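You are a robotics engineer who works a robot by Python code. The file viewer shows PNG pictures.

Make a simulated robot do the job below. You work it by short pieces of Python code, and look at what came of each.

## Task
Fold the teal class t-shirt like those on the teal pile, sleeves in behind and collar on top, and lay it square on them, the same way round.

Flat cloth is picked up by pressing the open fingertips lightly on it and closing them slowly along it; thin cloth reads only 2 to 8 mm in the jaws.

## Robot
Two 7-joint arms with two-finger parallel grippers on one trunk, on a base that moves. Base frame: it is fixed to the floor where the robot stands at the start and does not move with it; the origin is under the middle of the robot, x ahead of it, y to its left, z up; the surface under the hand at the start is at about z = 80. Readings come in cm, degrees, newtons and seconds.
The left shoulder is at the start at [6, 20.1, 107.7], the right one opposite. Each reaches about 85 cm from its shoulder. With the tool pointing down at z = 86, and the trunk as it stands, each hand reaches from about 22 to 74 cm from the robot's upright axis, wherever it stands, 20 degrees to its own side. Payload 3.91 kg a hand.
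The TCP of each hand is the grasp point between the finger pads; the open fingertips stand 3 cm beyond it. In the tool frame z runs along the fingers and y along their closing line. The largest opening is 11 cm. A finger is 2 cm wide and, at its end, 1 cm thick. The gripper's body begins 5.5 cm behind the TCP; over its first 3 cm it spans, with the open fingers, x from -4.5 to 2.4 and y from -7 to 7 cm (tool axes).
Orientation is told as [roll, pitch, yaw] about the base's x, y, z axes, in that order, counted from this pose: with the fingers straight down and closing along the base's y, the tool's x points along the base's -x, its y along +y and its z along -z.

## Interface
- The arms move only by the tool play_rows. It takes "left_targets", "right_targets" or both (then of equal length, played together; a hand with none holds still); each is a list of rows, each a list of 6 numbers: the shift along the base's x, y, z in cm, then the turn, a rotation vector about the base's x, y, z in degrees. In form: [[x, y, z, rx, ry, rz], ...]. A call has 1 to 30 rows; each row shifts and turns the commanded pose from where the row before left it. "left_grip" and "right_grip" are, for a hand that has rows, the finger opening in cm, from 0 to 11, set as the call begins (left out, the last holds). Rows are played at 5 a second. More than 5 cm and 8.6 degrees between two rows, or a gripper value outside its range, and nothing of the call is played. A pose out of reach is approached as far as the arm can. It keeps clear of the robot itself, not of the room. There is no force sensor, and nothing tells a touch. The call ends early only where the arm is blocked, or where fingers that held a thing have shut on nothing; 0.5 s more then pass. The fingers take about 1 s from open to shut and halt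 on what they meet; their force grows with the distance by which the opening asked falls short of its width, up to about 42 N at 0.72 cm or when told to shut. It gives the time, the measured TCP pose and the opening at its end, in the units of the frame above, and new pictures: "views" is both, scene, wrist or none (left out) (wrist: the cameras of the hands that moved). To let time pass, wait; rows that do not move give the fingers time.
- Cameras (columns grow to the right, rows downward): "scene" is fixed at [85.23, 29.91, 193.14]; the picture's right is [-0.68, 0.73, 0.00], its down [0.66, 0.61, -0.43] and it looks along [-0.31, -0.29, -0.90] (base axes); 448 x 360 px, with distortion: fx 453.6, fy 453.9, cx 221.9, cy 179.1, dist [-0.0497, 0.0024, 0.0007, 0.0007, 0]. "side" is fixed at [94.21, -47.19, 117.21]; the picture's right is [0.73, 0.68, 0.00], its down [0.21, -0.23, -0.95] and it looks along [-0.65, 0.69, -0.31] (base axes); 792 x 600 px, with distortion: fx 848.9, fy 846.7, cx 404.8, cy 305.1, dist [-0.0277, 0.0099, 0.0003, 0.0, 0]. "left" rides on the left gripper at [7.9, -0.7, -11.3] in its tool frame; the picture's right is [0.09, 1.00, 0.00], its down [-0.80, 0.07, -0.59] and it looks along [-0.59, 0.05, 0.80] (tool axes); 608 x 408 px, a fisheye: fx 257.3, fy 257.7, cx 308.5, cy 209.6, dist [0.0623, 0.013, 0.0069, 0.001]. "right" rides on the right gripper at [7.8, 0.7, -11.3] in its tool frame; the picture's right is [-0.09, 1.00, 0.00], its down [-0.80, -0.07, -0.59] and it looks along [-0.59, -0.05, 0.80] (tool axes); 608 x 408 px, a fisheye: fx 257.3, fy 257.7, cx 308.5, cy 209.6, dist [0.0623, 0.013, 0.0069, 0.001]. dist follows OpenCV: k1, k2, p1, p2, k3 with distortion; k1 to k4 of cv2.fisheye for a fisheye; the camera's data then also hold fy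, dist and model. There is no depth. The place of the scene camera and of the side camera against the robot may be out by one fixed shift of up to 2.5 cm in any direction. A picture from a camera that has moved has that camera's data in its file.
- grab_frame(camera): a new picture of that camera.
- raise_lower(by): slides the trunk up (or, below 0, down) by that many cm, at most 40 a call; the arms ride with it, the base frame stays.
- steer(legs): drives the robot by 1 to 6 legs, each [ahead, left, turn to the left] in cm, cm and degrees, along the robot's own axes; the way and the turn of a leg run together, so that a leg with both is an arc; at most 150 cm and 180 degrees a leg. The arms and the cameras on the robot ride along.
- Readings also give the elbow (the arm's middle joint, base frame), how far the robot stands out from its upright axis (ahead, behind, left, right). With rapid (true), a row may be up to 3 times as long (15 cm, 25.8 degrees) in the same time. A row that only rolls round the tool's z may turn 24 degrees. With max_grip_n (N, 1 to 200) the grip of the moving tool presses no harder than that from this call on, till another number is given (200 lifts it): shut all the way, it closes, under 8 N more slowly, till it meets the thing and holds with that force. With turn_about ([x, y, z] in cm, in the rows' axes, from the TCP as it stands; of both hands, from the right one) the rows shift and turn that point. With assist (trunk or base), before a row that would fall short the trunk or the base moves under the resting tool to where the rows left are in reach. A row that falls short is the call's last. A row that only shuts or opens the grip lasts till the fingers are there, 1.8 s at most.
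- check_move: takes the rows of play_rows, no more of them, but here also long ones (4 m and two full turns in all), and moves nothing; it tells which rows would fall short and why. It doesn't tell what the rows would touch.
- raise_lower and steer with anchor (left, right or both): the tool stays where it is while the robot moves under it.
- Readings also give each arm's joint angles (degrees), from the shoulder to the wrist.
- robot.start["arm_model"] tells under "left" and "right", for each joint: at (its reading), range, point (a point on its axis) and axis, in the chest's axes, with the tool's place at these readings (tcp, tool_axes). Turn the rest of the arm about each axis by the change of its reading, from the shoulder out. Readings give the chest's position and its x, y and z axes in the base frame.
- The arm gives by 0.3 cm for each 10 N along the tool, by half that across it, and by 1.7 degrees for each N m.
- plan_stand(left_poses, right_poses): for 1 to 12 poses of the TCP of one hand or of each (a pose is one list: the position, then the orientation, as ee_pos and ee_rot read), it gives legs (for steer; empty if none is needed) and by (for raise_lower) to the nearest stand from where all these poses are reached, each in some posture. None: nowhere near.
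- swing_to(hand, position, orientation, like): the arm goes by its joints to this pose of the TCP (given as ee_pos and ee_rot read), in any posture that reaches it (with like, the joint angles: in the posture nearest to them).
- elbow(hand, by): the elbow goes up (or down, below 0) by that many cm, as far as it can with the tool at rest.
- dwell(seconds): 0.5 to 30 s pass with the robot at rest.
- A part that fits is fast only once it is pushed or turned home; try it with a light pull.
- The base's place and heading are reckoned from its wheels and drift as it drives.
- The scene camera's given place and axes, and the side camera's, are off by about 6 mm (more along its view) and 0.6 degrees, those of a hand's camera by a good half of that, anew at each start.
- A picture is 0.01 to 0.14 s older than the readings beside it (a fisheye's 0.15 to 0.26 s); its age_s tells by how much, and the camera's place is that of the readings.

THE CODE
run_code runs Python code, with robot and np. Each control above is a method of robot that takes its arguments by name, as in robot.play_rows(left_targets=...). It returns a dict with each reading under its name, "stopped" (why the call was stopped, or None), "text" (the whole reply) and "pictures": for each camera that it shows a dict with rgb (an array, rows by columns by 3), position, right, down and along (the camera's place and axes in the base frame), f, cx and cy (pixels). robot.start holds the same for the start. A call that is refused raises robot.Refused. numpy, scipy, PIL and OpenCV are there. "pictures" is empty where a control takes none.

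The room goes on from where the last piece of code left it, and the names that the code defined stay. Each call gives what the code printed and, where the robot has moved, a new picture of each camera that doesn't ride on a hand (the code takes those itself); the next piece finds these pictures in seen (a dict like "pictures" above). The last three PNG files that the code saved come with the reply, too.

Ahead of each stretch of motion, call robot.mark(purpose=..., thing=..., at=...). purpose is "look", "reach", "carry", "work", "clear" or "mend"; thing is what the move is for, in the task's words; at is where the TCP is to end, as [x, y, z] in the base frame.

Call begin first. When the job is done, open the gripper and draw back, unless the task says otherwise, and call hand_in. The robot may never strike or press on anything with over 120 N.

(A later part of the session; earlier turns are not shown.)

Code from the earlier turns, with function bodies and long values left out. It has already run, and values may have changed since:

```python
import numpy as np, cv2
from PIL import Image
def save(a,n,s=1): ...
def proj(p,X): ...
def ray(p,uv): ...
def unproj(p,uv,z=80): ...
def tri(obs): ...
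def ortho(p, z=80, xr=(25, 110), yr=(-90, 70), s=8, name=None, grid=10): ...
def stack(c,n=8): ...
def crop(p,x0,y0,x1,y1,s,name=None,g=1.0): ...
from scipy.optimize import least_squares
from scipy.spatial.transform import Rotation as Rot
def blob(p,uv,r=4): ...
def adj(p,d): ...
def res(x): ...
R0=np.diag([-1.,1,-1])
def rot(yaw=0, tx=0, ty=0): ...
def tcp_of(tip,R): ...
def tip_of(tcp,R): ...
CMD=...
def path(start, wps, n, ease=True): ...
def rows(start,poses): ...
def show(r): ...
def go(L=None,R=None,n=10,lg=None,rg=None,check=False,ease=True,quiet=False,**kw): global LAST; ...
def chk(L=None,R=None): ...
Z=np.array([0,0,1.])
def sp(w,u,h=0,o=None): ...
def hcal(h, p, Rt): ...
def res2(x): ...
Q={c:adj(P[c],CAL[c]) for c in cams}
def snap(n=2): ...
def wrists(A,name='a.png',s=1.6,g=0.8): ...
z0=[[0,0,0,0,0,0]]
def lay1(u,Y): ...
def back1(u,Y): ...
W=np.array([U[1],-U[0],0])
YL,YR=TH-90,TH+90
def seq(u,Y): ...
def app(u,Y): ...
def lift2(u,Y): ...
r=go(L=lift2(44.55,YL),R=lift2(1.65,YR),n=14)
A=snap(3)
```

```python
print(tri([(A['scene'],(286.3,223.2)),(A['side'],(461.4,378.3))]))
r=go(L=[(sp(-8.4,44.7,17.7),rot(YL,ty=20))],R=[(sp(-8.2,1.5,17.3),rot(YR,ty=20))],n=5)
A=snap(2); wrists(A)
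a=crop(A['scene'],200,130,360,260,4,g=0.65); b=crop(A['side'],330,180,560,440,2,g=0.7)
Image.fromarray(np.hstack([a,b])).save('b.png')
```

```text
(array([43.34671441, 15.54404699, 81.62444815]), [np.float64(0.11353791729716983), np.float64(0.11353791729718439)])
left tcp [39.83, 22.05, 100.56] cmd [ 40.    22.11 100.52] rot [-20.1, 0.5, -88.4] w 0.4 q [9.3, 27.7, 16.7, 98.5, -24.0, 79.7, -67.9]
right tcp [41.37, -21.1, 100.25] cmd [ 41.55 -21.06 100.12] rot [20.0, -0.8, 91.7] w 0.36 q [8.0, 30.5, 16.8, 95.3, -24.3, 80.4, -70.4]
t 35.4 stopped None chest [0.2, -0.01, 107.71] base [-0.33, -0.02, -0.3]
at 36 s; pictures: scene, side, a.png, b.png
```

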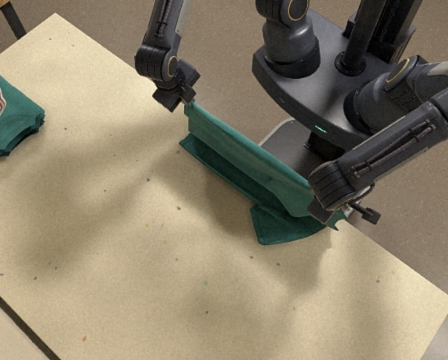

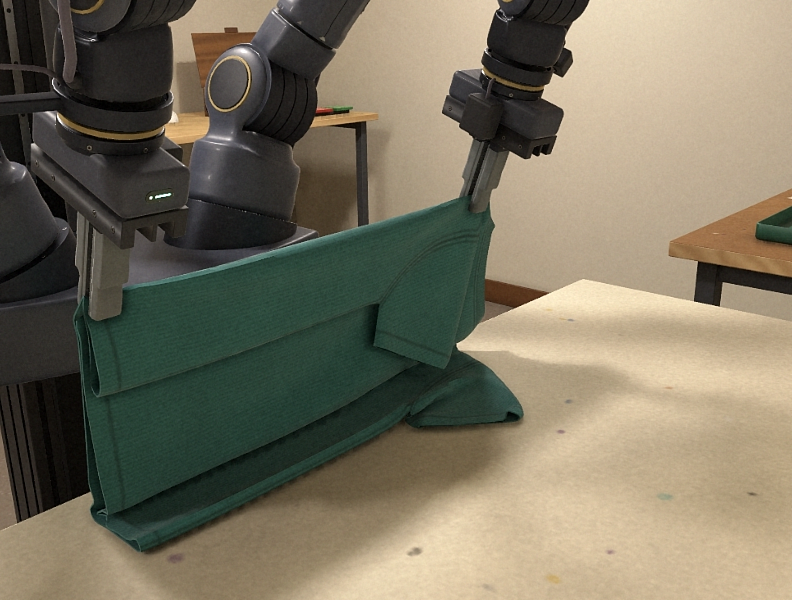

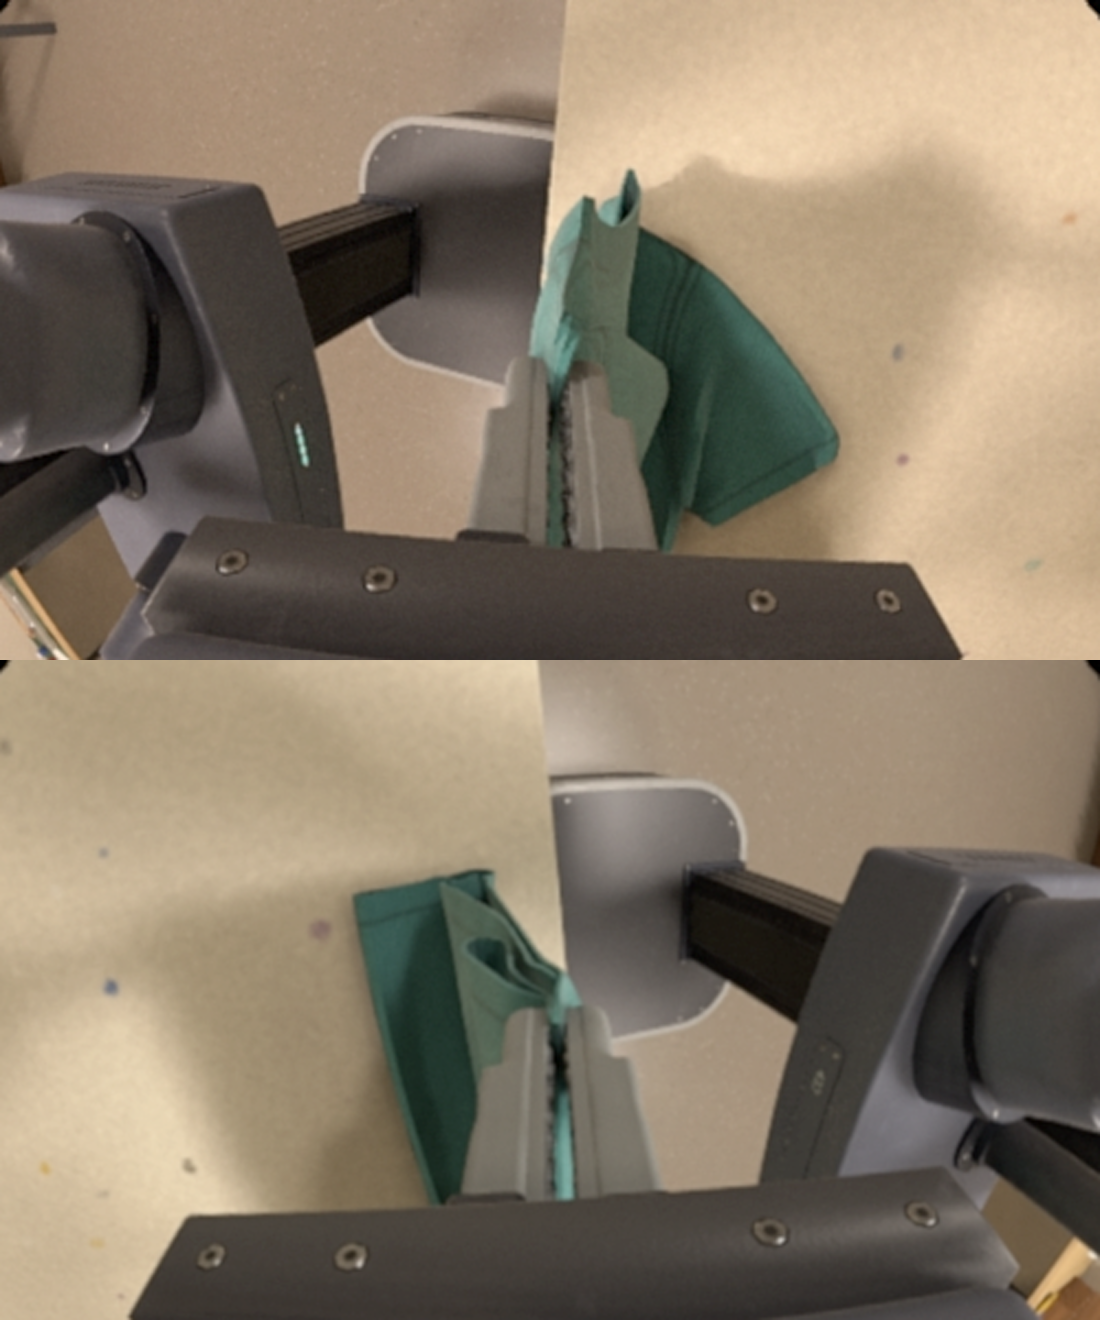

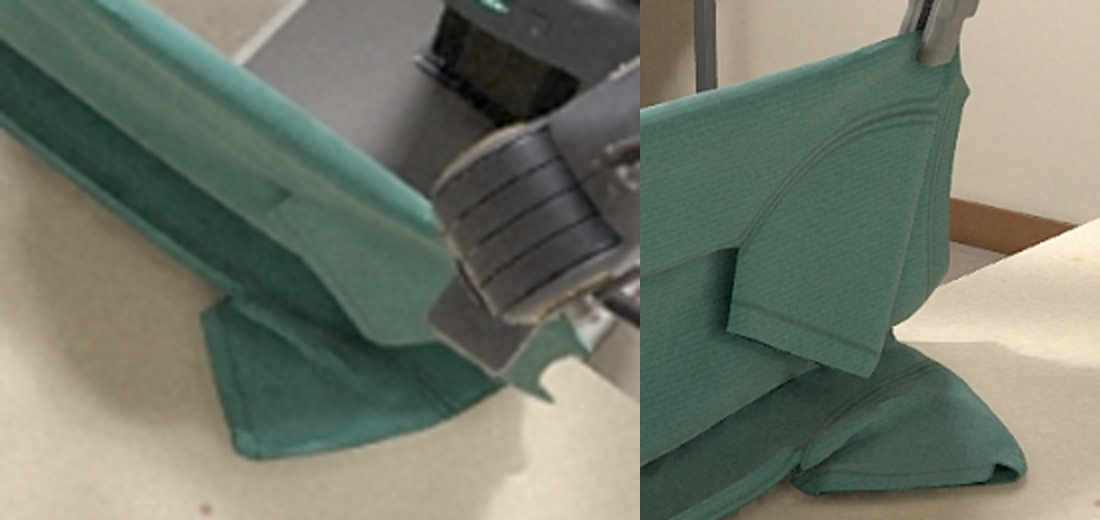

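```python
def lay2(u,Y): return [(sp(w,u,h),rot(Y,ty=t)) for w,h,t in[(-6.4,16.0,21),(-2,12.2,24),(2.4,7.7,27),(5.6,4.0,29),(7.8,1.8,30)]]
r=go(L=lay2(44.7,YL),R=lay2(1.5,YR),n=17)
A=snap(2); wrists(A)
```

```text
left tcp [56.45, 22.53, 84.44] cmd [56.66 22.62 84.4 ] rot [-29.9, 0.5, -88.3] w 0.4 q [7.8, 73.9, 11.0, 42.3, -28.5, 95.5, -79.3]
right tcp [57.91, -20.69, 84.52] cmd [ 58.02 -20.56  84.4 ] rot [30.1, -1.1, 91.7] w 0.36 q [5.4, 78.1, 11.2, 34.5, -28.5, 99.5, -83.3]
t 39.8 stopped None chest [0.35, 0.01, 107.71] base [-0.33, -0.02, -0.3]
at 40 s; pictures: scene, side, a.png
```

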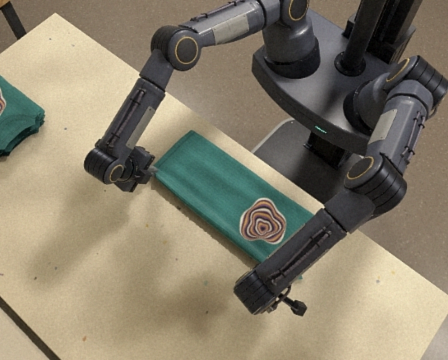

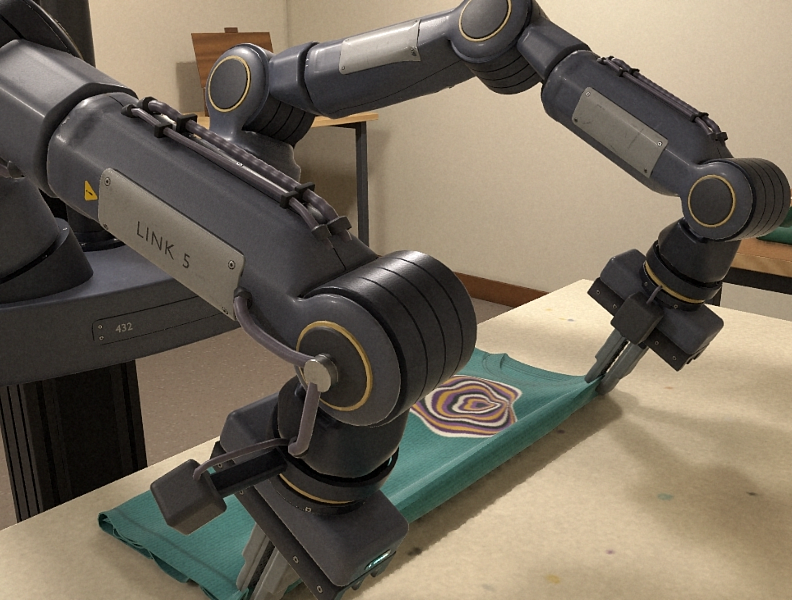

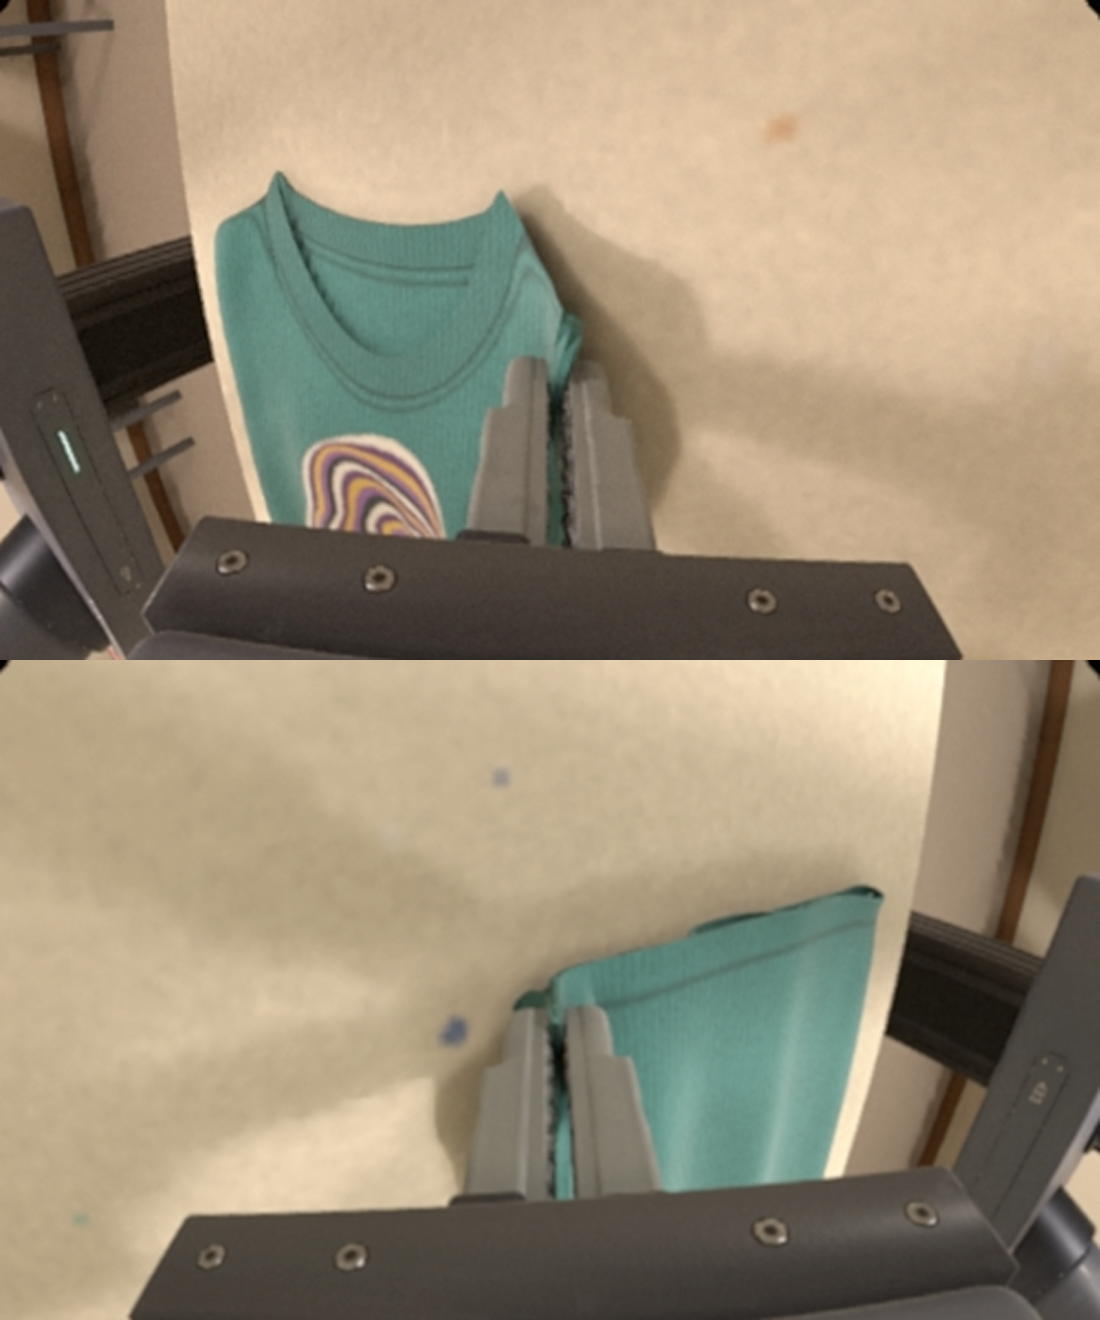

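```python
robot.mark(purpose='clear',thing='teal t-shirt, far fold',at=list(map(float,sp(11,44.7,12))))
r=robot.play_rows(left_targets=z0,right_targets=z0,left_grip=2.4,right_grip=2.4); LAST=r
def back2(u,Y,du): return [(sp(10.2,u,2.7),rot(Y,ty=27)),(sp(12,u,5),rot(Y,ty=19)),(sp(11.5,u+du,9.5),rot(Y,ty=6))]
go(L=back2(44.7,YL,-1),R=back2(1.5,YR,1),n=7,check=True)
r=go(L=back2(44.7,YL,-1),R=back2(1.5,YR,1),n=7)
C=snap(3)
Image.fromarray(np.vstack([crop(C[c],0,0,608,300,1.9,g=0.7) for c in('left','right')])).save('a.png')
ortho(C['scene'],z=81.8,xr=(28,70),yr=(-30,35),s=16,grid=5,name='b.png')
Image.fromarray(np.hstack([ortho(C['left'],z=81.8,xr=(30,65),yr=(2,32),s=20,grid=5),ortho(C['right'],z=81.5,xr=(30,65),yr=(-30,0),s=20,grid=5)])).save('c.png')
```

```text
every row is in reach
left tcp [59.05, 21.6, 92.49] cmd [59.21 21.74 92.48] rot [-6.0, 0.3, -88.3] w 2.41 q [5.6, 54.2, 12.1, 64.0, -31.2, 72.4, -72.9]
right tcp [60.32, -19.48, 92.54] cmd [ 60.5  -19.44  92.48] rot [6.2, -0.5, 92.1] w 2.37 q [3.4, 57.2, 12.2, 59.3, -30.7, 74.7, -75.9]
t 42.7 stopped None chest [0.3, 0.0, 107.7] base [-0.33, -0.02, -0.3]
at 43 s; pictures: scene, side, a.png, b.png, c.png
```

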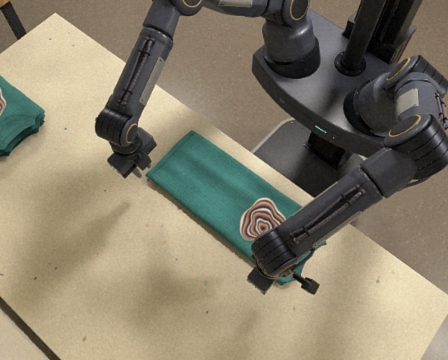

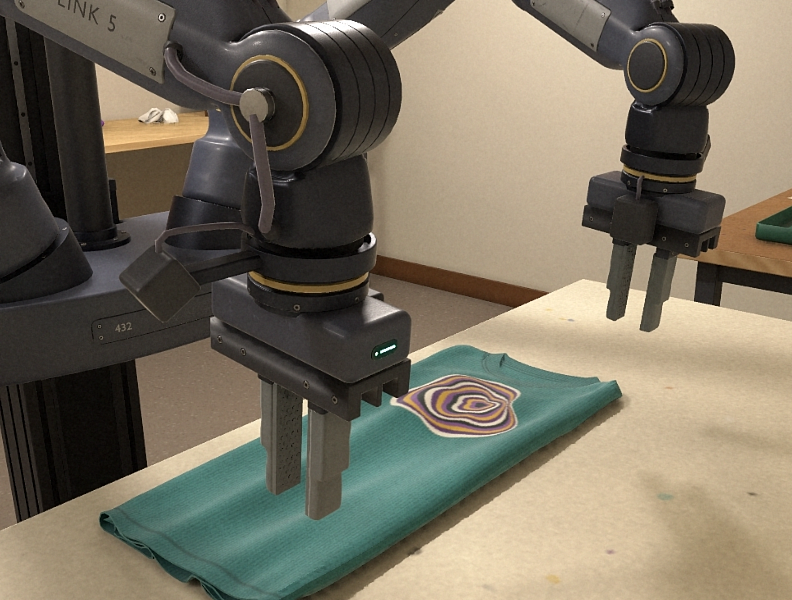

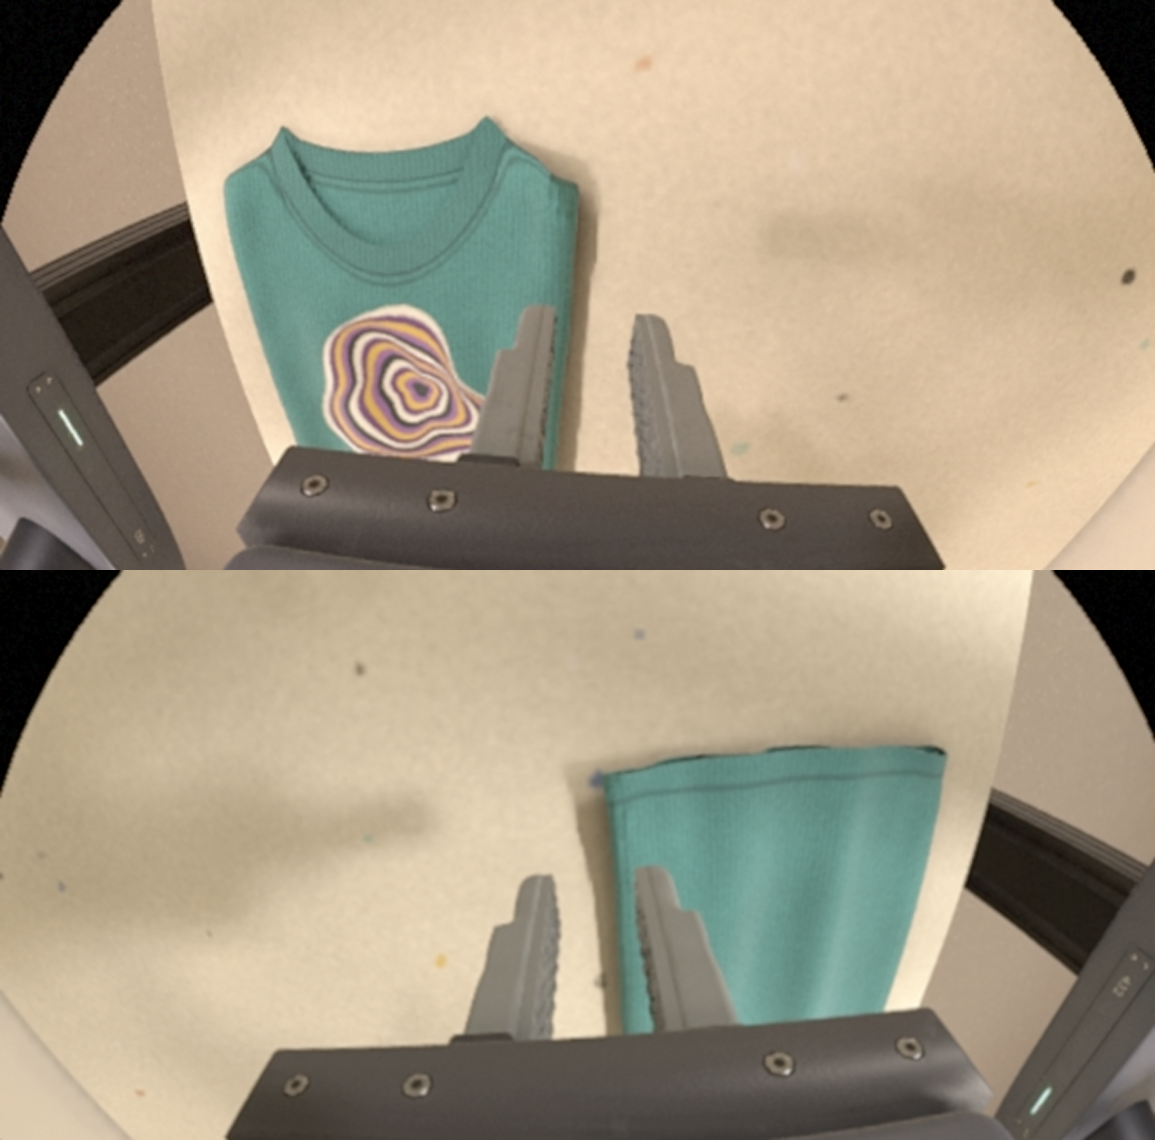

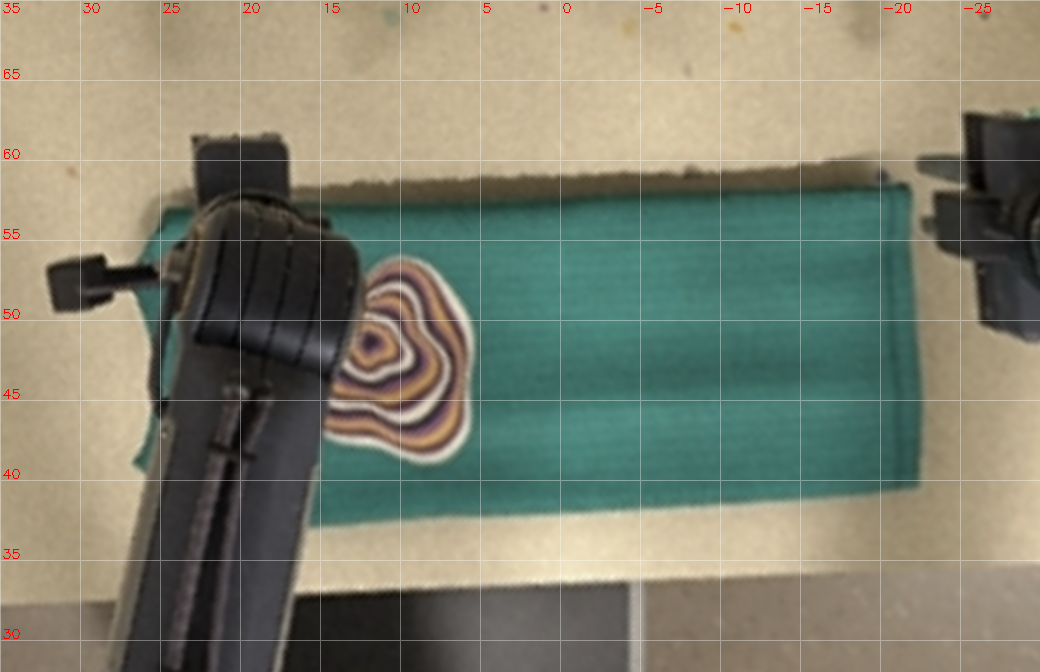

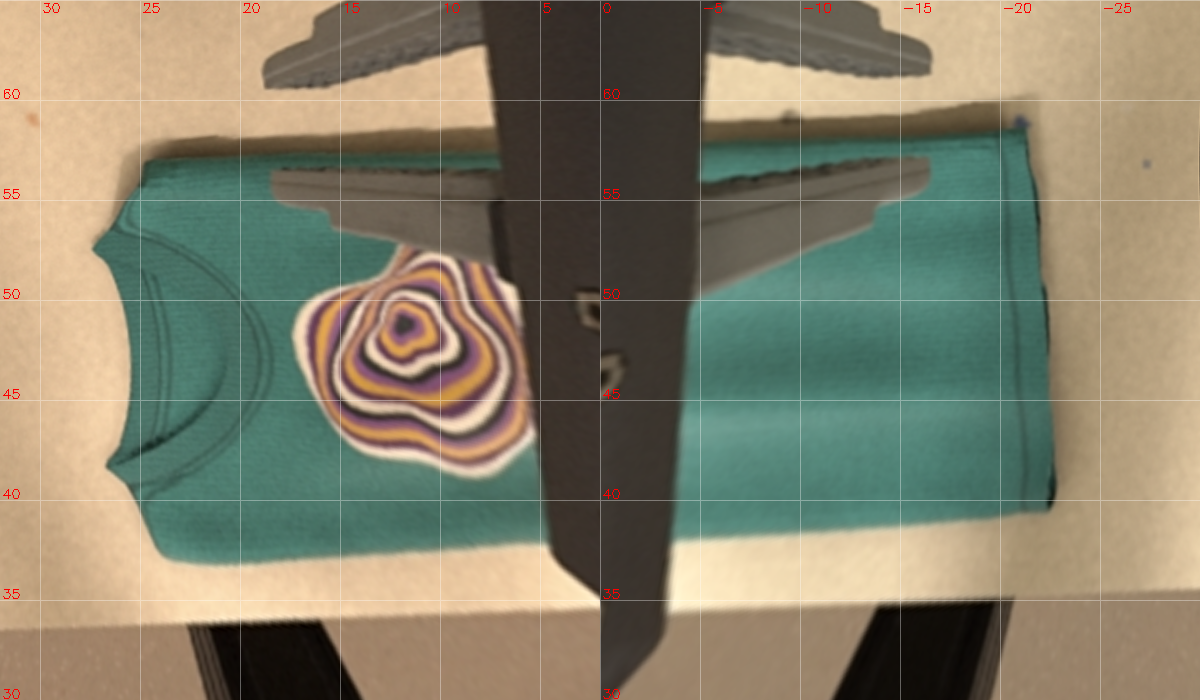

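```python
led,e=tri([(C['scene'],(321,129)),(C['side'],(236,297))]); print('led',led,e)
for uv in[(236,323),(319,288),(160,350)]:
    d=ray(C['side'],uv)[0]; print(uv,[(C['side']['position']+d*(x-C['side']['position'][0])/d[0]).round(1).tolist() for x in (12,led[0])])
def Tb(b): return Rot.from_euler('z',b[2],degrees=True),np.array([b[0],b[1],0.])
def emu(ws,b,dz,cur=None):
    cur=LAST['robot x, y, heading'] if cur is None else cur
    Rb,tb=Tb(b); Rc,tc=Tb(cur); M=Rc*Rb.inv()
    return [(M.apply(np.asarray(p)-tb)+tc-dz*Z,M*R) for p,R in ws]
def rz(yaw,tx=0,ty=0,th=2.3):
    # leans about the shirt's own axes
    return Rot.from_euler('z',th,degrees=True)*rot(yaw,tx,ty)
far,near=np.array([54.9,2.1,80]),np.array([40.4,1.55,80])
PC=np.array([74.6,-53.5,85.5])
Up=np.array([-np.sin(np.radians(2.3)),np.cos(np.radians(2.3)),0]); Wp=np.array([Up[1],-Up[0],0])
def test(b1,b2,tyL,tyR,dz=6.5):
    out={}
    for h,g,Y,ty,w in(('L',far,-180,tyL,7.25),('R',near,0,tyR,-7.25)):
        a=[(g+9*Z,rz(Y,0,ty)),(g,rz(Y,0,ty)),(g+15*Z,rz(Y,0,ty)),(g+31*Z,rz(Y,0,ty))]
        b=[(PC+w*Wp+u*Up+hh*Z,rz(Y,tx,ty)) for u,hh,tx in[(2,25.5,0),(-5,20,10),(-12,13,22),(-18,7,32),(-22.5,2.5,40),(-27,4,38),(-29,10,25)]]
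        out[h]=emu(a,b1,dz)+emu(b,b2,dz)
    print(b1,b2,tyL,tyR); chk(out['L'],out['R'])
test((3,20,-45),(20,-50,-45),0,0)
test((3,20,-45),(22,-52,-50),0,-10)
test((3,20,-50),(22,-52,-55),0,-15)
```

```text
led [17.62144659  6.30138533 86.82588323] [np.float64(0.08353488250772337), np.float64(0.08353488250771182)]
(236, 323) [[12.0, 10.1, 81.2], [17.6, 6.2, 83.7]]
(319, 288) [[12.0, 23.7, 82.6], [17.6, 18.8, 85.0]]
(160, 350) [[12.0, -0.5, 80.7], [17.6, -3.7, 83.2]]
(3, 20, -45) (20, -50, -45) 0 0
left hand would fall short: row 9, 10, 11 (row 9: joint 4 at its end (1 is at the shoulder); short by 3.0 cm and 4.0 degrees; no clear posture reaches the last pose from here; it does with the base 10.0 cm ahead and 0.0 to the left; it does with the tool turned by [0.0, -29.0, -9.0] degrees about the base axes; with assist the robot looks for a place from which the rows are in reach)
(3, 20, -45) (22, -52, -50) 0 -10
left hand would fall short: row 10 (row 10: joint 4, 6 at its end (1 is at the shoulder); short by 1.6 cm and 1.0 degrees; another posture of the arm reaches the last pose; with assist the robot looks for a place from which the rows are in reach)
(3, 20, -50) (22, -52, -55) 0 -15
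every row is in reach
at 43 s; pictures: scene, side
```

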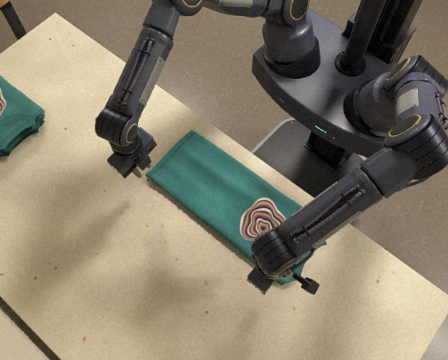

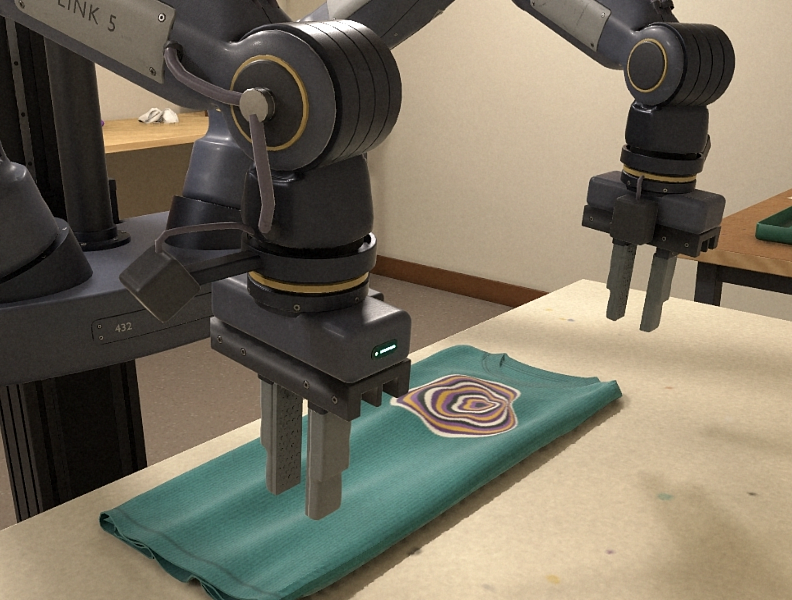

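```python
print('table corner',unproj(Q['scene'],(55.3,12.8),80.2).round(1),'left corner',unproj(C['side'],(583,279),80.2).round(1))
test((3,20,-50),(25,-53,-50),0,0)
test((3,20,-55),(25,-52,-55),0,0)
test((3,20,-55),(27,-52,-55),0,0)
for sep in(14,13,12,11,9):
    print(sep,end=' '); f=far.copy(); n_=far-sep*W
    chk(emu([(f+12*Z,rz(-180)),(f,rz(-180))],(3,20,-55),6.5),emu([(n_+12*Z,rz(0)),(n_,rz(0))],(3,20,-55),6.5))
```

```text
table corner [[ 36.5 -89.7  80.2]] left corner [[30.9 59.  80.2]]
(3, 20, -50) (25, -53, -50) 0 0
every row is in reach
(3, 20, -55) (25, -52, -55) 0 0
every row is in reach
(3, 20, -55) (27, -52, -55) 0 0
every row is in reach
14 every row is in reach
13 every row is in reach
12 every row is in reach
11 every row is in reach
9 every row is in reach
at 43 s; pictures: scene, side
```

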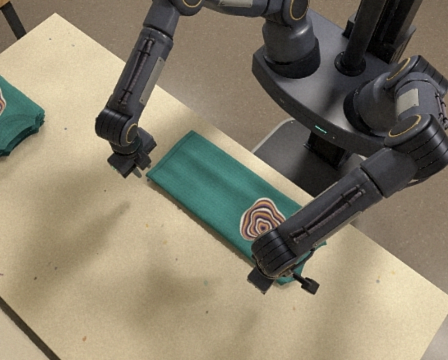

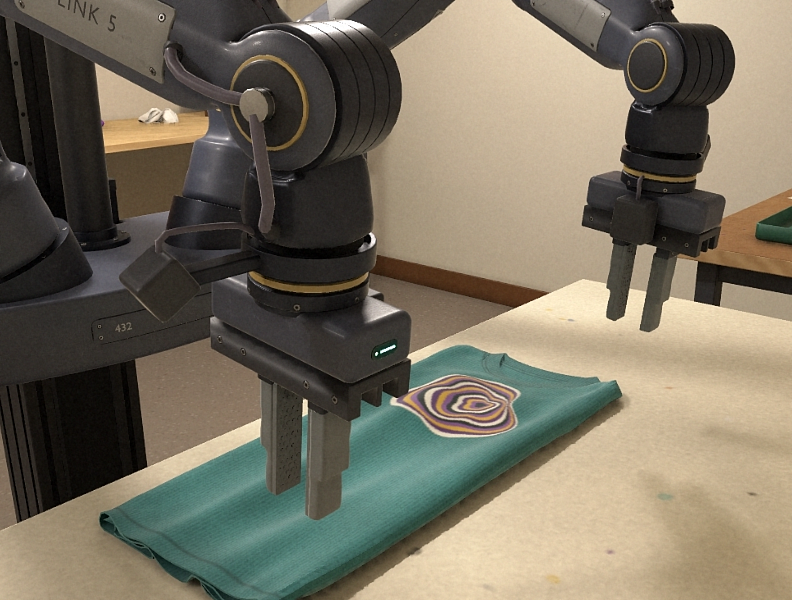

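```python
AM=robot.start['arm_model']
def fk(h,q):
    m=AM[h]; R=np.eye(3); t=np.zeros(3); pts=[]
    for i in range(7):
        p=np.array(m['point'][i]); a=np.array(m['axis'][i]); a=a/np.linalg.norm(a)
        pts.append(R@p+t)
        Ri=Rot.from_rotvec(a*np.radians(q[i]-m['at'][i])).as_matrix()
        t=R@(p-Ri@p)+t; R=R@Ri
    return R@np.array(m['tcp'])+t, R@np.array(m['tool_axes']).T, np.array(pts)
for h in('left','right'):
    t,R,pts=fk(h,LAST[h+'_joint angles']); print(t+LAST['chest position'],LAST[h+'_ee_pos'],pts[3]+LAST['chest position'],LAST[h+'_elbow'])
def ik(h,tip,R,b,zc,j3,q0):
    Rb,tb=Tb(b); p=Rb.inv().apply(tcp_of(tip,R)-tb)-[0.5,0,zc]; Rt=(Rb.inv()*R).as_matrix()@R0
    def f(q):
        t,Rm,_=fk(h,q); return np.r_[t-p,20*Rot.from_matrix(Rm@Rt.T).as_rotvec(),0.05*(q[2]-j3)]
    rg=np.array(AM[h]['range']); s=least_squares(f,np.clip(q0,rg[:,0]+1,rg[:,1]-1),bounds=(rg[:,0],rg[:,1]))
    t,Rm,pts=fk(h,s.x); return s.x,np.linalg.norm(s.fun[:6]),pts,t,Rm
def balls(pts,t,Rm):
    o=[]
    for a,b,r in((pts[1],pts[3],5.5),(pts[3],pts[5],4.7),(pts[5],t-9*Rm[:,2],4.5)):
        o+=[np.r_[a+(b-a)*u,r] for u in np.linspace(0,1,12)]
    o.append(np.r_[pts[5],5.8]); return np.array(o)
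def clear(Bl,Br): return (np.linalg.norm(Bl[:,None,:3]-Br[None,:,:3],axis=2)-Bl[:,None,3]-Br[None,:,3]).min()
def sim(Ls,Rs,b,zc=114.2,j3=12):
    q={h:np.array(LAST[h+'_joint angles'],float) for h in('left','right')}; out=[]
    for l,r_ in zip(Ls,Rs):
        Bs={};e=0
        for h,p in(('left',l),('right',r_)):
            q[h],er,pts,t,Rm=ik(h,p[0],p[1],b,zc,j3,q[h]); Bs[h]=balls(pts,t,Rm); e=max(e,er)
        out.append((round(clear(Bs['left'],Bs['right']),1),round(e,1),int(q['left'][3]),int(q['left'][5]),int(q['right'][3])))
    return [tuple(map(float,o)) for o in out]
def pick(g,Y,ty): return [(g,rz(Y,0,ty)),(g+15*Z,rz(Y,0,ty)),(g+31*Z,rz(Y,15,ty))]
def place(w,Y,ty): return [(PC+w*Wp+u*Up+hh*Z,rz(Y,tx,ty)) for u,hh,tx in[(2,25.5,20),(-5,20,23),(-12,13,27),(-22.5,2.5,35),(-26,4,30)]]
for b in[(3,20,-45),(3,20,-55),(5,25,-50)]:
    for ty in(0,-10): print('pick',b,ty,sim(pick(far,-180,0),pick(near,0,ty),b))
for b in[(25,-52,-55),(27,-50,-50),(29,-49,-45),(30,-47,-55)]:
    for ty in(0,-10,-18): print('place',b,ty,sim(place(7.25,-180,0),place(-7.25,0,ty),b))
```

```text
[58.95211852 21.56061187 92.81031399] [59.05, 21.6, 92.49] [ 33.37518795  29.40503317 125.43700619] [33.3, 29.4, 125.4]
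[ 60.21810603 -19.58882024  92.82503544] [60.32, -19.48, 92.54] [ 34.4538343  -28.01767546 124.39007855] [34.4, -28.0, 124.3]
pick (3, 20, -45) 0 [(2.9, 0.0, 93.0, 37.0, 83.0), (2.9, 0.0, 96.0, 51.0, 86.0), (2.8, 0.0, 75.0, 90.0, 74.0)]
pick (3, 20, -45) -10 [(7.0, 0.0, 93.0, 37.0, 93.0), (7.0, 0.0, 96.0, 51.0, 96.0), (6.6, 0.0, 75.0, 90.0, 85.0)]
pick (3, 20, -55) 0 [(2.9, 0.0, 100.0, 33.0, 75.0), (2.9, 0.0, 103.0, 47.0, 78.0), (2.8, 0.0, 84.0, 87.0, 65.0)]
pick (3, 20, -55) -10 [(7.0, 0.0, 100.0, 33.0, 86.0), (7.0, 0.0, 103.0, 47.0, 88.0), (6.5, 0.0, 84.0, 87.0, 77.0)]
pick (5, 25, -50) 0 [(2.9, 0.0, 93.0, 38.0, 84.0), (2.9, 0.0, 95.0, 51.0, 86.0), (2.9, 0.0, 74.0, 91.0, 73.0)]
pick (5, 25, -50) -10 [(7.0, 0.0, 93.0, 38.0, 93.0), (7.0, 0.0, 95.0, 51.0, 96.0), (7.0, 0.0, 74.0, 91.0, 83.0)]
place (25, -52, -55) 0 [(-0.1, 0.0, 95.0, 82.0, 48.0), (1.8, 0.0, 92.0, 81.0, 56.0), (2.9, 0.0, 83.0, 82.0, 57.0), (2.9, 0.0, 52.0, 92.0, 41.0), (2.9, 0.0, 47.0, 92.0, 38.0)]
place (25, -52, -55) -10 [(2.8, 0.0, 95.0, 82.0, 63.0), (5.4, 0.0, 92.0, 81.0, 70.0), (6.7, 0.0, 83.0, 82.0, 71.0), (7.0, 0.0, 52.0, 92.0, 57.0), (6.8, 0.0, 47.0, 92.0, 55.0)]
place (25, -52, -55) -18 [(5.2, 0.0, 95.0, 82.0, 73.0), (8.1, 0.0, 92.0, 81.0, 79.0), (9.2, 0.0, 83.0, 82.0, 80.0), (9.2, 0.0, 52.0, 92.0, 67.0), (9.2, 0.0, 47.0, 92.0, 65.0)]
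place (27, -50, -50) 0 [(0.9, 0.0, 95.0, 84.0, 61.0), (2.4, 0.0, 90.0, 83.0, 68.0), (2.9, 0.0, 79.0, 84.0, 68.0), (2.9, 0.0, 43.0, 97.0, 53.0), (2.9, 0.0, 37.0, 97.0, 51.0)]
place (27, -50, -50) -10 [(4.1, 0.0, 95.0, 84.0, 73.0), (6.0, 0.0, 90.0, 83.0, 79.0), (7.0, 0.0, 79.0, 84.0, 80.0), (6.9, 0.0, 43.0, 97.0, 66.0), (6.7, 0.0, 37.0, 97.0, 65.0)]
place (27, -50, -50) -18 [(6.7, 0.0, 95.0, 84.0, 82.0), (9.0, 0.0, 90.0, 83.0, 88.0), (9.2, 0.0, 79.0, 84.0, 89.0), (9.2, 0.0, 43.0, 97.0, 75.0), (9.2, 0.0, 37.0, 97.0, 74.0)]
place (29, -49, -45) 0 [(1.5, 0.0, 94.0, 86.0, 72.0), (2.7, 0.0, 88.0, 85.0, 78.0), (2.9, 0.0, 76.0, 86.0, 79.0), (2.9, 0.0, 36.0, 100.0, 65.0), (2.8, 0.0, 28.0, 100.0, 63.0)]
place (29, -49, -45) -10 [(5.0, 0.0, 94.0, 86.0, 83.0), (6.5, 0.0, 88.0, 85.0, 89.0), (7.0, 0.0, 76.0, 86.0, 89.0), (6.9, 0.0, 36.0, 100.0, 76.0), (6.6, 0.0, 28.0, 100.0, 74.0)]
place (29, -49, -45) -18 [(7.7, 0.0, 94.0, 86.0, 91.0), (9.2, 0.0, 88.0, 85.0, 97.0), (9.2, 0.0, 76.0, 86.0, 97.0), (9.2, 0.0, 36.0, 100.0, 84.0), (9.2, 0.0, 28.0, 100.0, 82.0)]
place (30, -47, -55) 0 [(1.6, 0.0, 100.0, 84.0, 67.0), (2.9, 0.0, 95.0, 82.0, 72.0), (2.9, 0.0, 84.0, 83.0, 70.0), (2.9, 0.0, 48.0, 95.0, 52.0), (2.9, 0.0, 43.0, 95.0, 50.0)]
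place (30, -47, -55) -10 [(5.0, 0.0, 100.0, 84.0, 79.0), (6.7, 0.0, 95.0, 82.0, 83.0), (7.0, 0.0, 84.0, 83.0, 82.0), (7.0, 0.0, 48.0, 95.0, 65.0), (7.0, 0.0, 43.0, 95.0, 63.0)]
place (30, -47, -55) -18 [(7.7, 0.0, 100.0, 84.0, 87.0), (9.2, 0.0, 95.0, 82.0, 91.0), (9.2, 0.0, 84.0, 83.0, 90.0), (9.2, 0.0, 48.0, 95.0, 74.0), (9.2, 0.0, 43.0, 95.0, 72.0)]
at 43 s; pictures: none, as the robot has not moved
```

```python
robot.mark(purpose='reach',thing='teal t-shirt, middle fold line',at=list(map(float,far+3*Z)))
def resync(r):
    global LAST; LAST=r
    for h in('left','right'): CMD[h]=(np.array(r[h+'_ee_pos'],float),Rot.from_euler('xyz',r[h+'_ee_rot'],degrees=True))
r=robot.raise_lower(by=6.3); resync(r); show(r)
r=robot.steer(legs=[[-4.5,20.0,-44.7]]); resync(r); show(r); print(r['text'])
D=snap(3)
Image.fromarray(np.vstack([crop(D[c],0,0,608,408,1.7,g=0.7) for c in('left','right')])).save('a.png')
ortho(D['scene'],z=81.8,xr=(28,70),yr=(-30,35),s=16,grid=5,name='b.png')
Image.fromarray(np.hstack([ortho(D[c],z=85.5,xr=(58,96),yr=(-88,-46),s=14,grid=5) for c in('left','right')])).save('c.png')
```

```text
left tcp [59.09, 21.63, 98.68] cmd [59.09 21.63 98.68] rot [-6.1, 0.3, -88.3] w 2.41 q [6.5, 54.5, 13.8, 63.9, -32.6, 72.8, -72.3]
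right tcp [60.32, -19.52, 98.82] cmd [ 60.32 -19.52  98.82] rot [6.4, -0.5, 92.0] w 2.37 q [4.2, 57.3, 13.9, 59.4, -32.0, 75.1, -75.3]
t 44.0 stopped None chest [0.36, -0.0, 114.0] base [-0.33, -0.02, -0.3]
left tcp [60.93, -5.66, 98.75] cmd [60.93 -5.66 98.75] rot [-6.1, 0.3, -132.1] w 2.41 q [6.5, 54.4, 13.8, 64.0, -32.5, 72.9, -72.3]
right tcp [33.38, -36.25, 98.88] cmd [ 33.38 -36.25  98.88] rot [6.3, -0.5, 48.3] w 2.37 q [4.2, 57.3, 14.0, 59.4, -32.0, 75.2, -75.3]
t 46.5 stopped None chest [3.57, 19.33, 114.0] base [3.33, 19.89, -43.9]
clock: 46.5
left_ee_pos: [60.93, -5.66, 98.75]
left_ee_rot: [-6.1, 0.3, -132.1]
left_width: 2.41
left_joint angles: [6.5, 54.4, 13.8, 64.0, -32.5, 72.9, -72.3]
left_elbow: [48.0, 18.1, 131.4]
right_ee_pos: [33.38, -36.25, 98.88]
right_ee_rot: [6.3, -0.5, 48.3]
right_width: 2.37
right_joint angles: [4.2, 57.3, 14.0, 59.4, -32.0, 75.2, -75.3]
right_elbow: [8.5, -24.7, 130.5]
trunk travel left (down, up): [-58.4, 0.6]
robot x, y, heading: [3.33, 19.89, -43.9]
stands out: [68.0, 29.0, 37.0, 36.0]
chest position: [3.57, 19.33, 114.0]
chest axes: [[0.7221, -0.6917, -0.003], [0.6917, 0.7221, 0.0002], [0.002, -0.0022, 1.0]]
at 47 s; pictures: scene, side, a.png, b.png, c.png
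```

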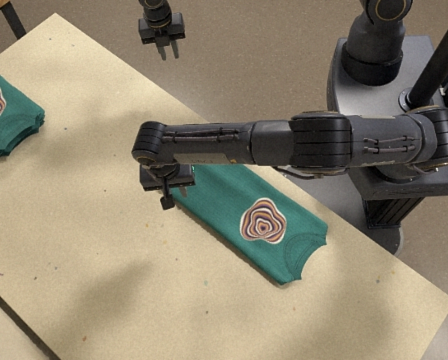

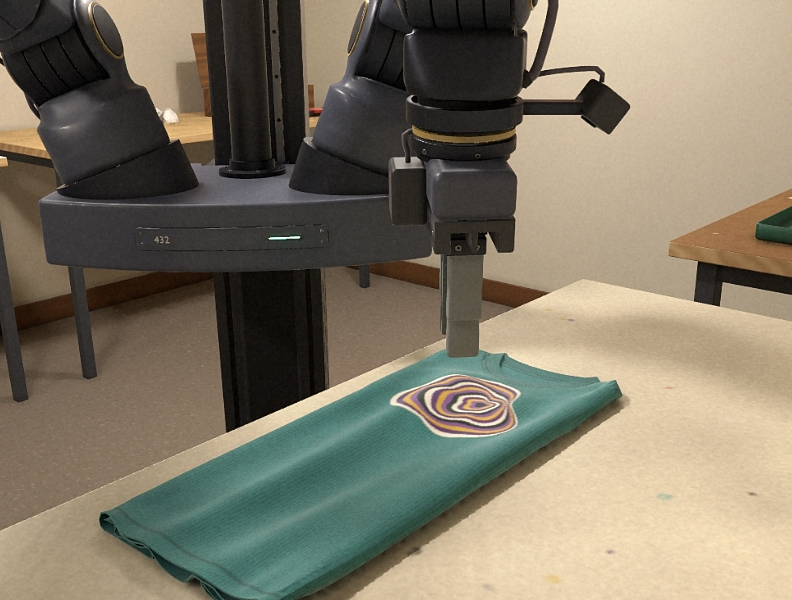

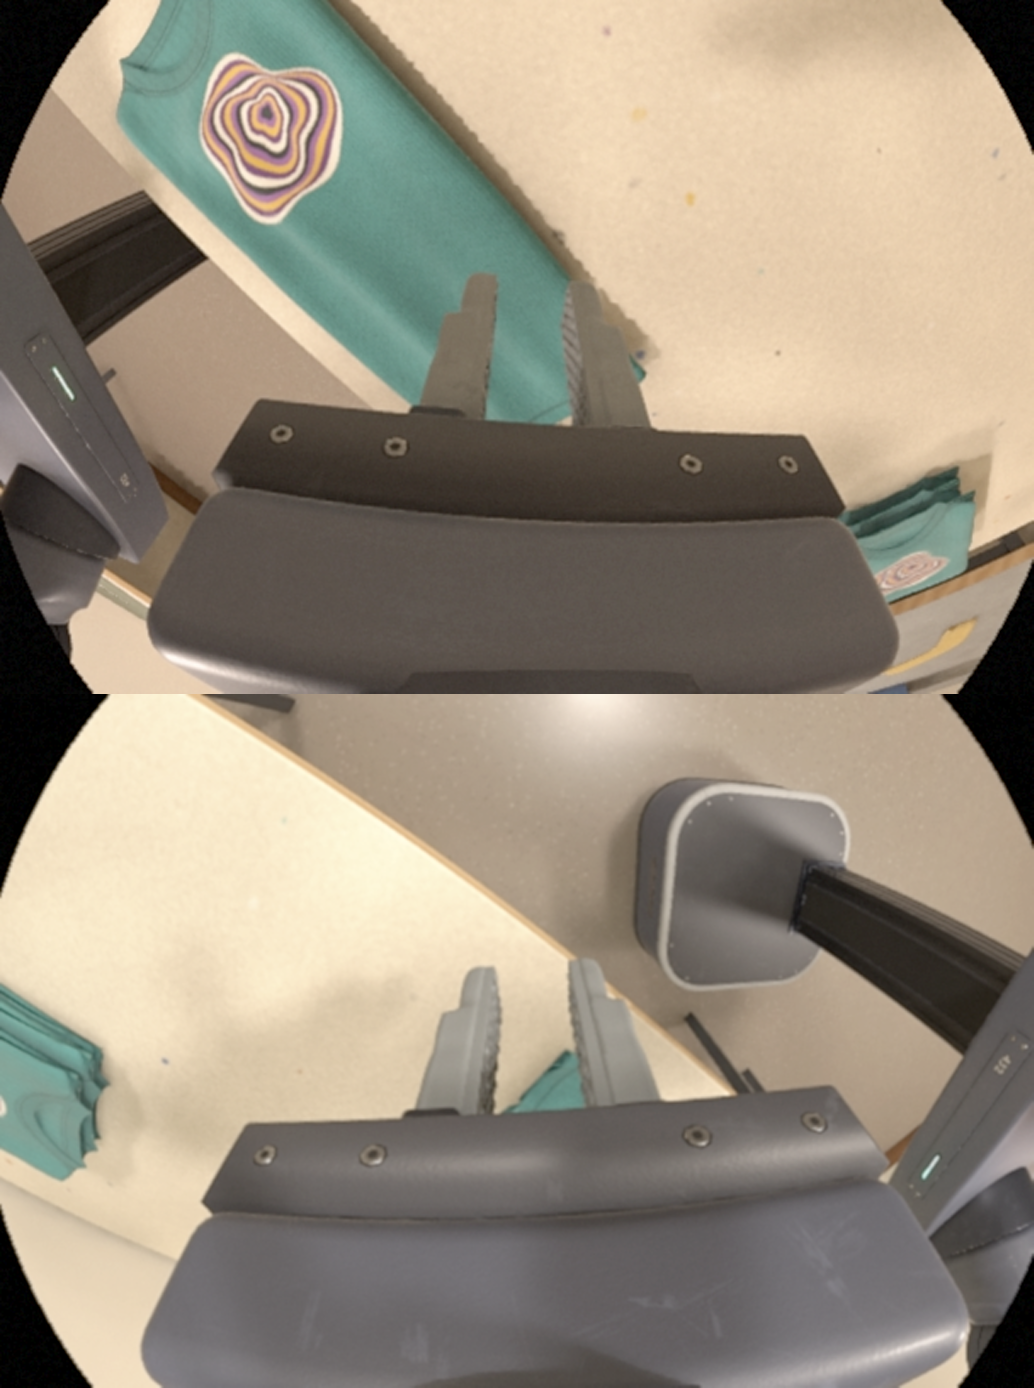

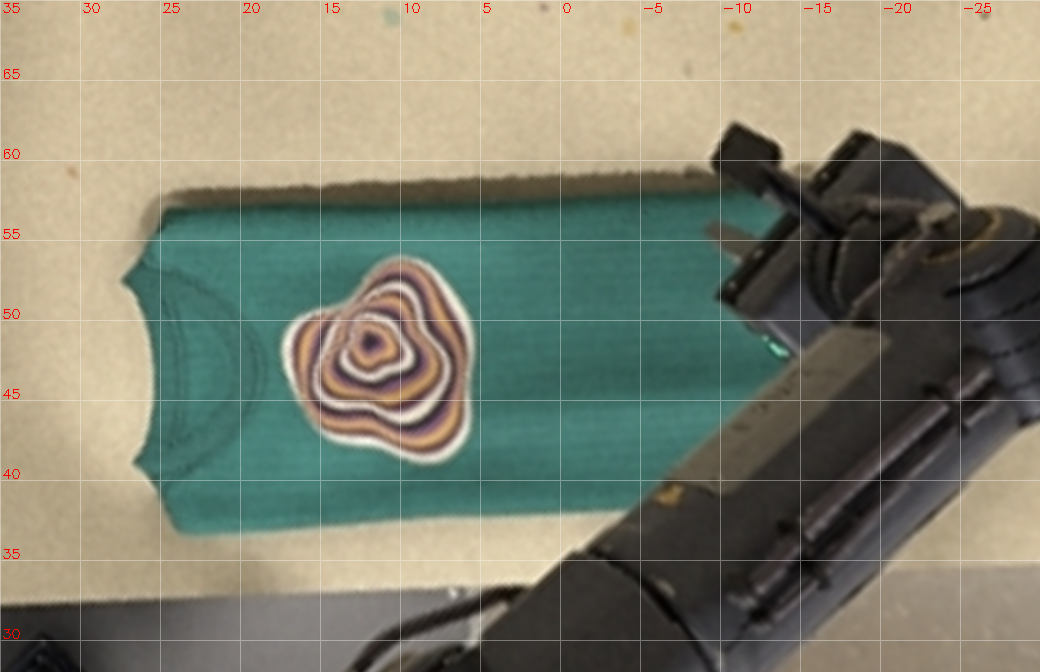

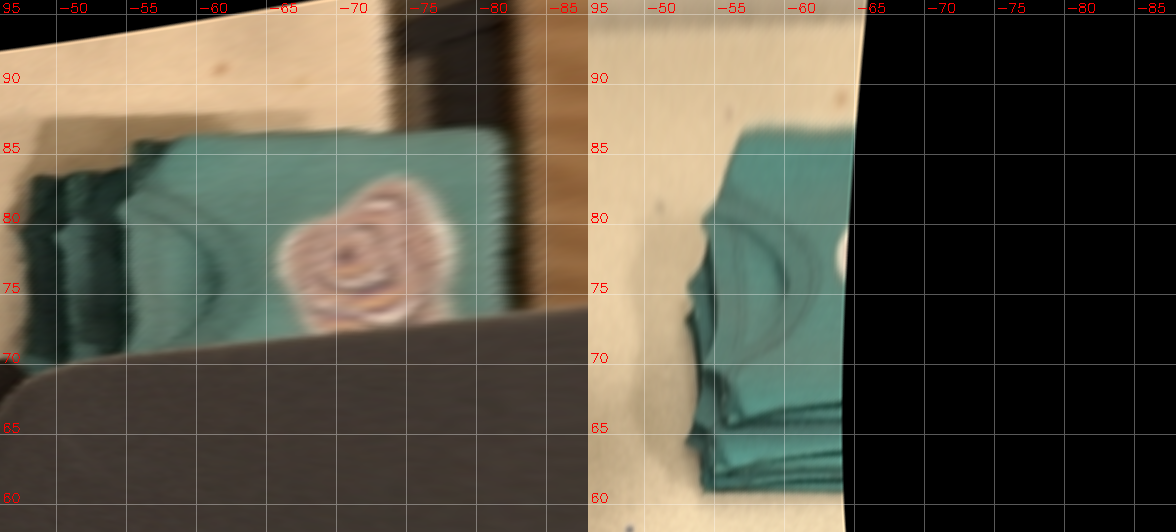

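```python
print('right leg foot',unproj(D['right'],[(294/1.7,7/1.7),(292/1.7,18/1.7)],0).round(1),'left leg',unproj(D['right'],[(690/1.7,(1014-694)/1.7),(684/1.7,(1020-694)/1.7)],0).round(1))
Image.fromarray(np.vstack([ortho(D[c],z=81.8,xr=(33,72),yr=(-30,35),s=16,grid=5) for c in('left','scene')])).save('a.png')
ortho(D['right'],z=0,xr=(-40,70),yr=(-120,70),s=6,grid=10,name='b.png')
crop(D['right'],0,160,80,300,8,'c.png',g=0.7)
```

```text
right leg foot [[ 42.3 -83.2   0. ]
 [ 44.6 -82.2   0. ]] left leg [[35.8 55.   0. ]
 [38.6 55.3  0. ]]
at 47 s; pictures: a.png, b.png, c.png
```

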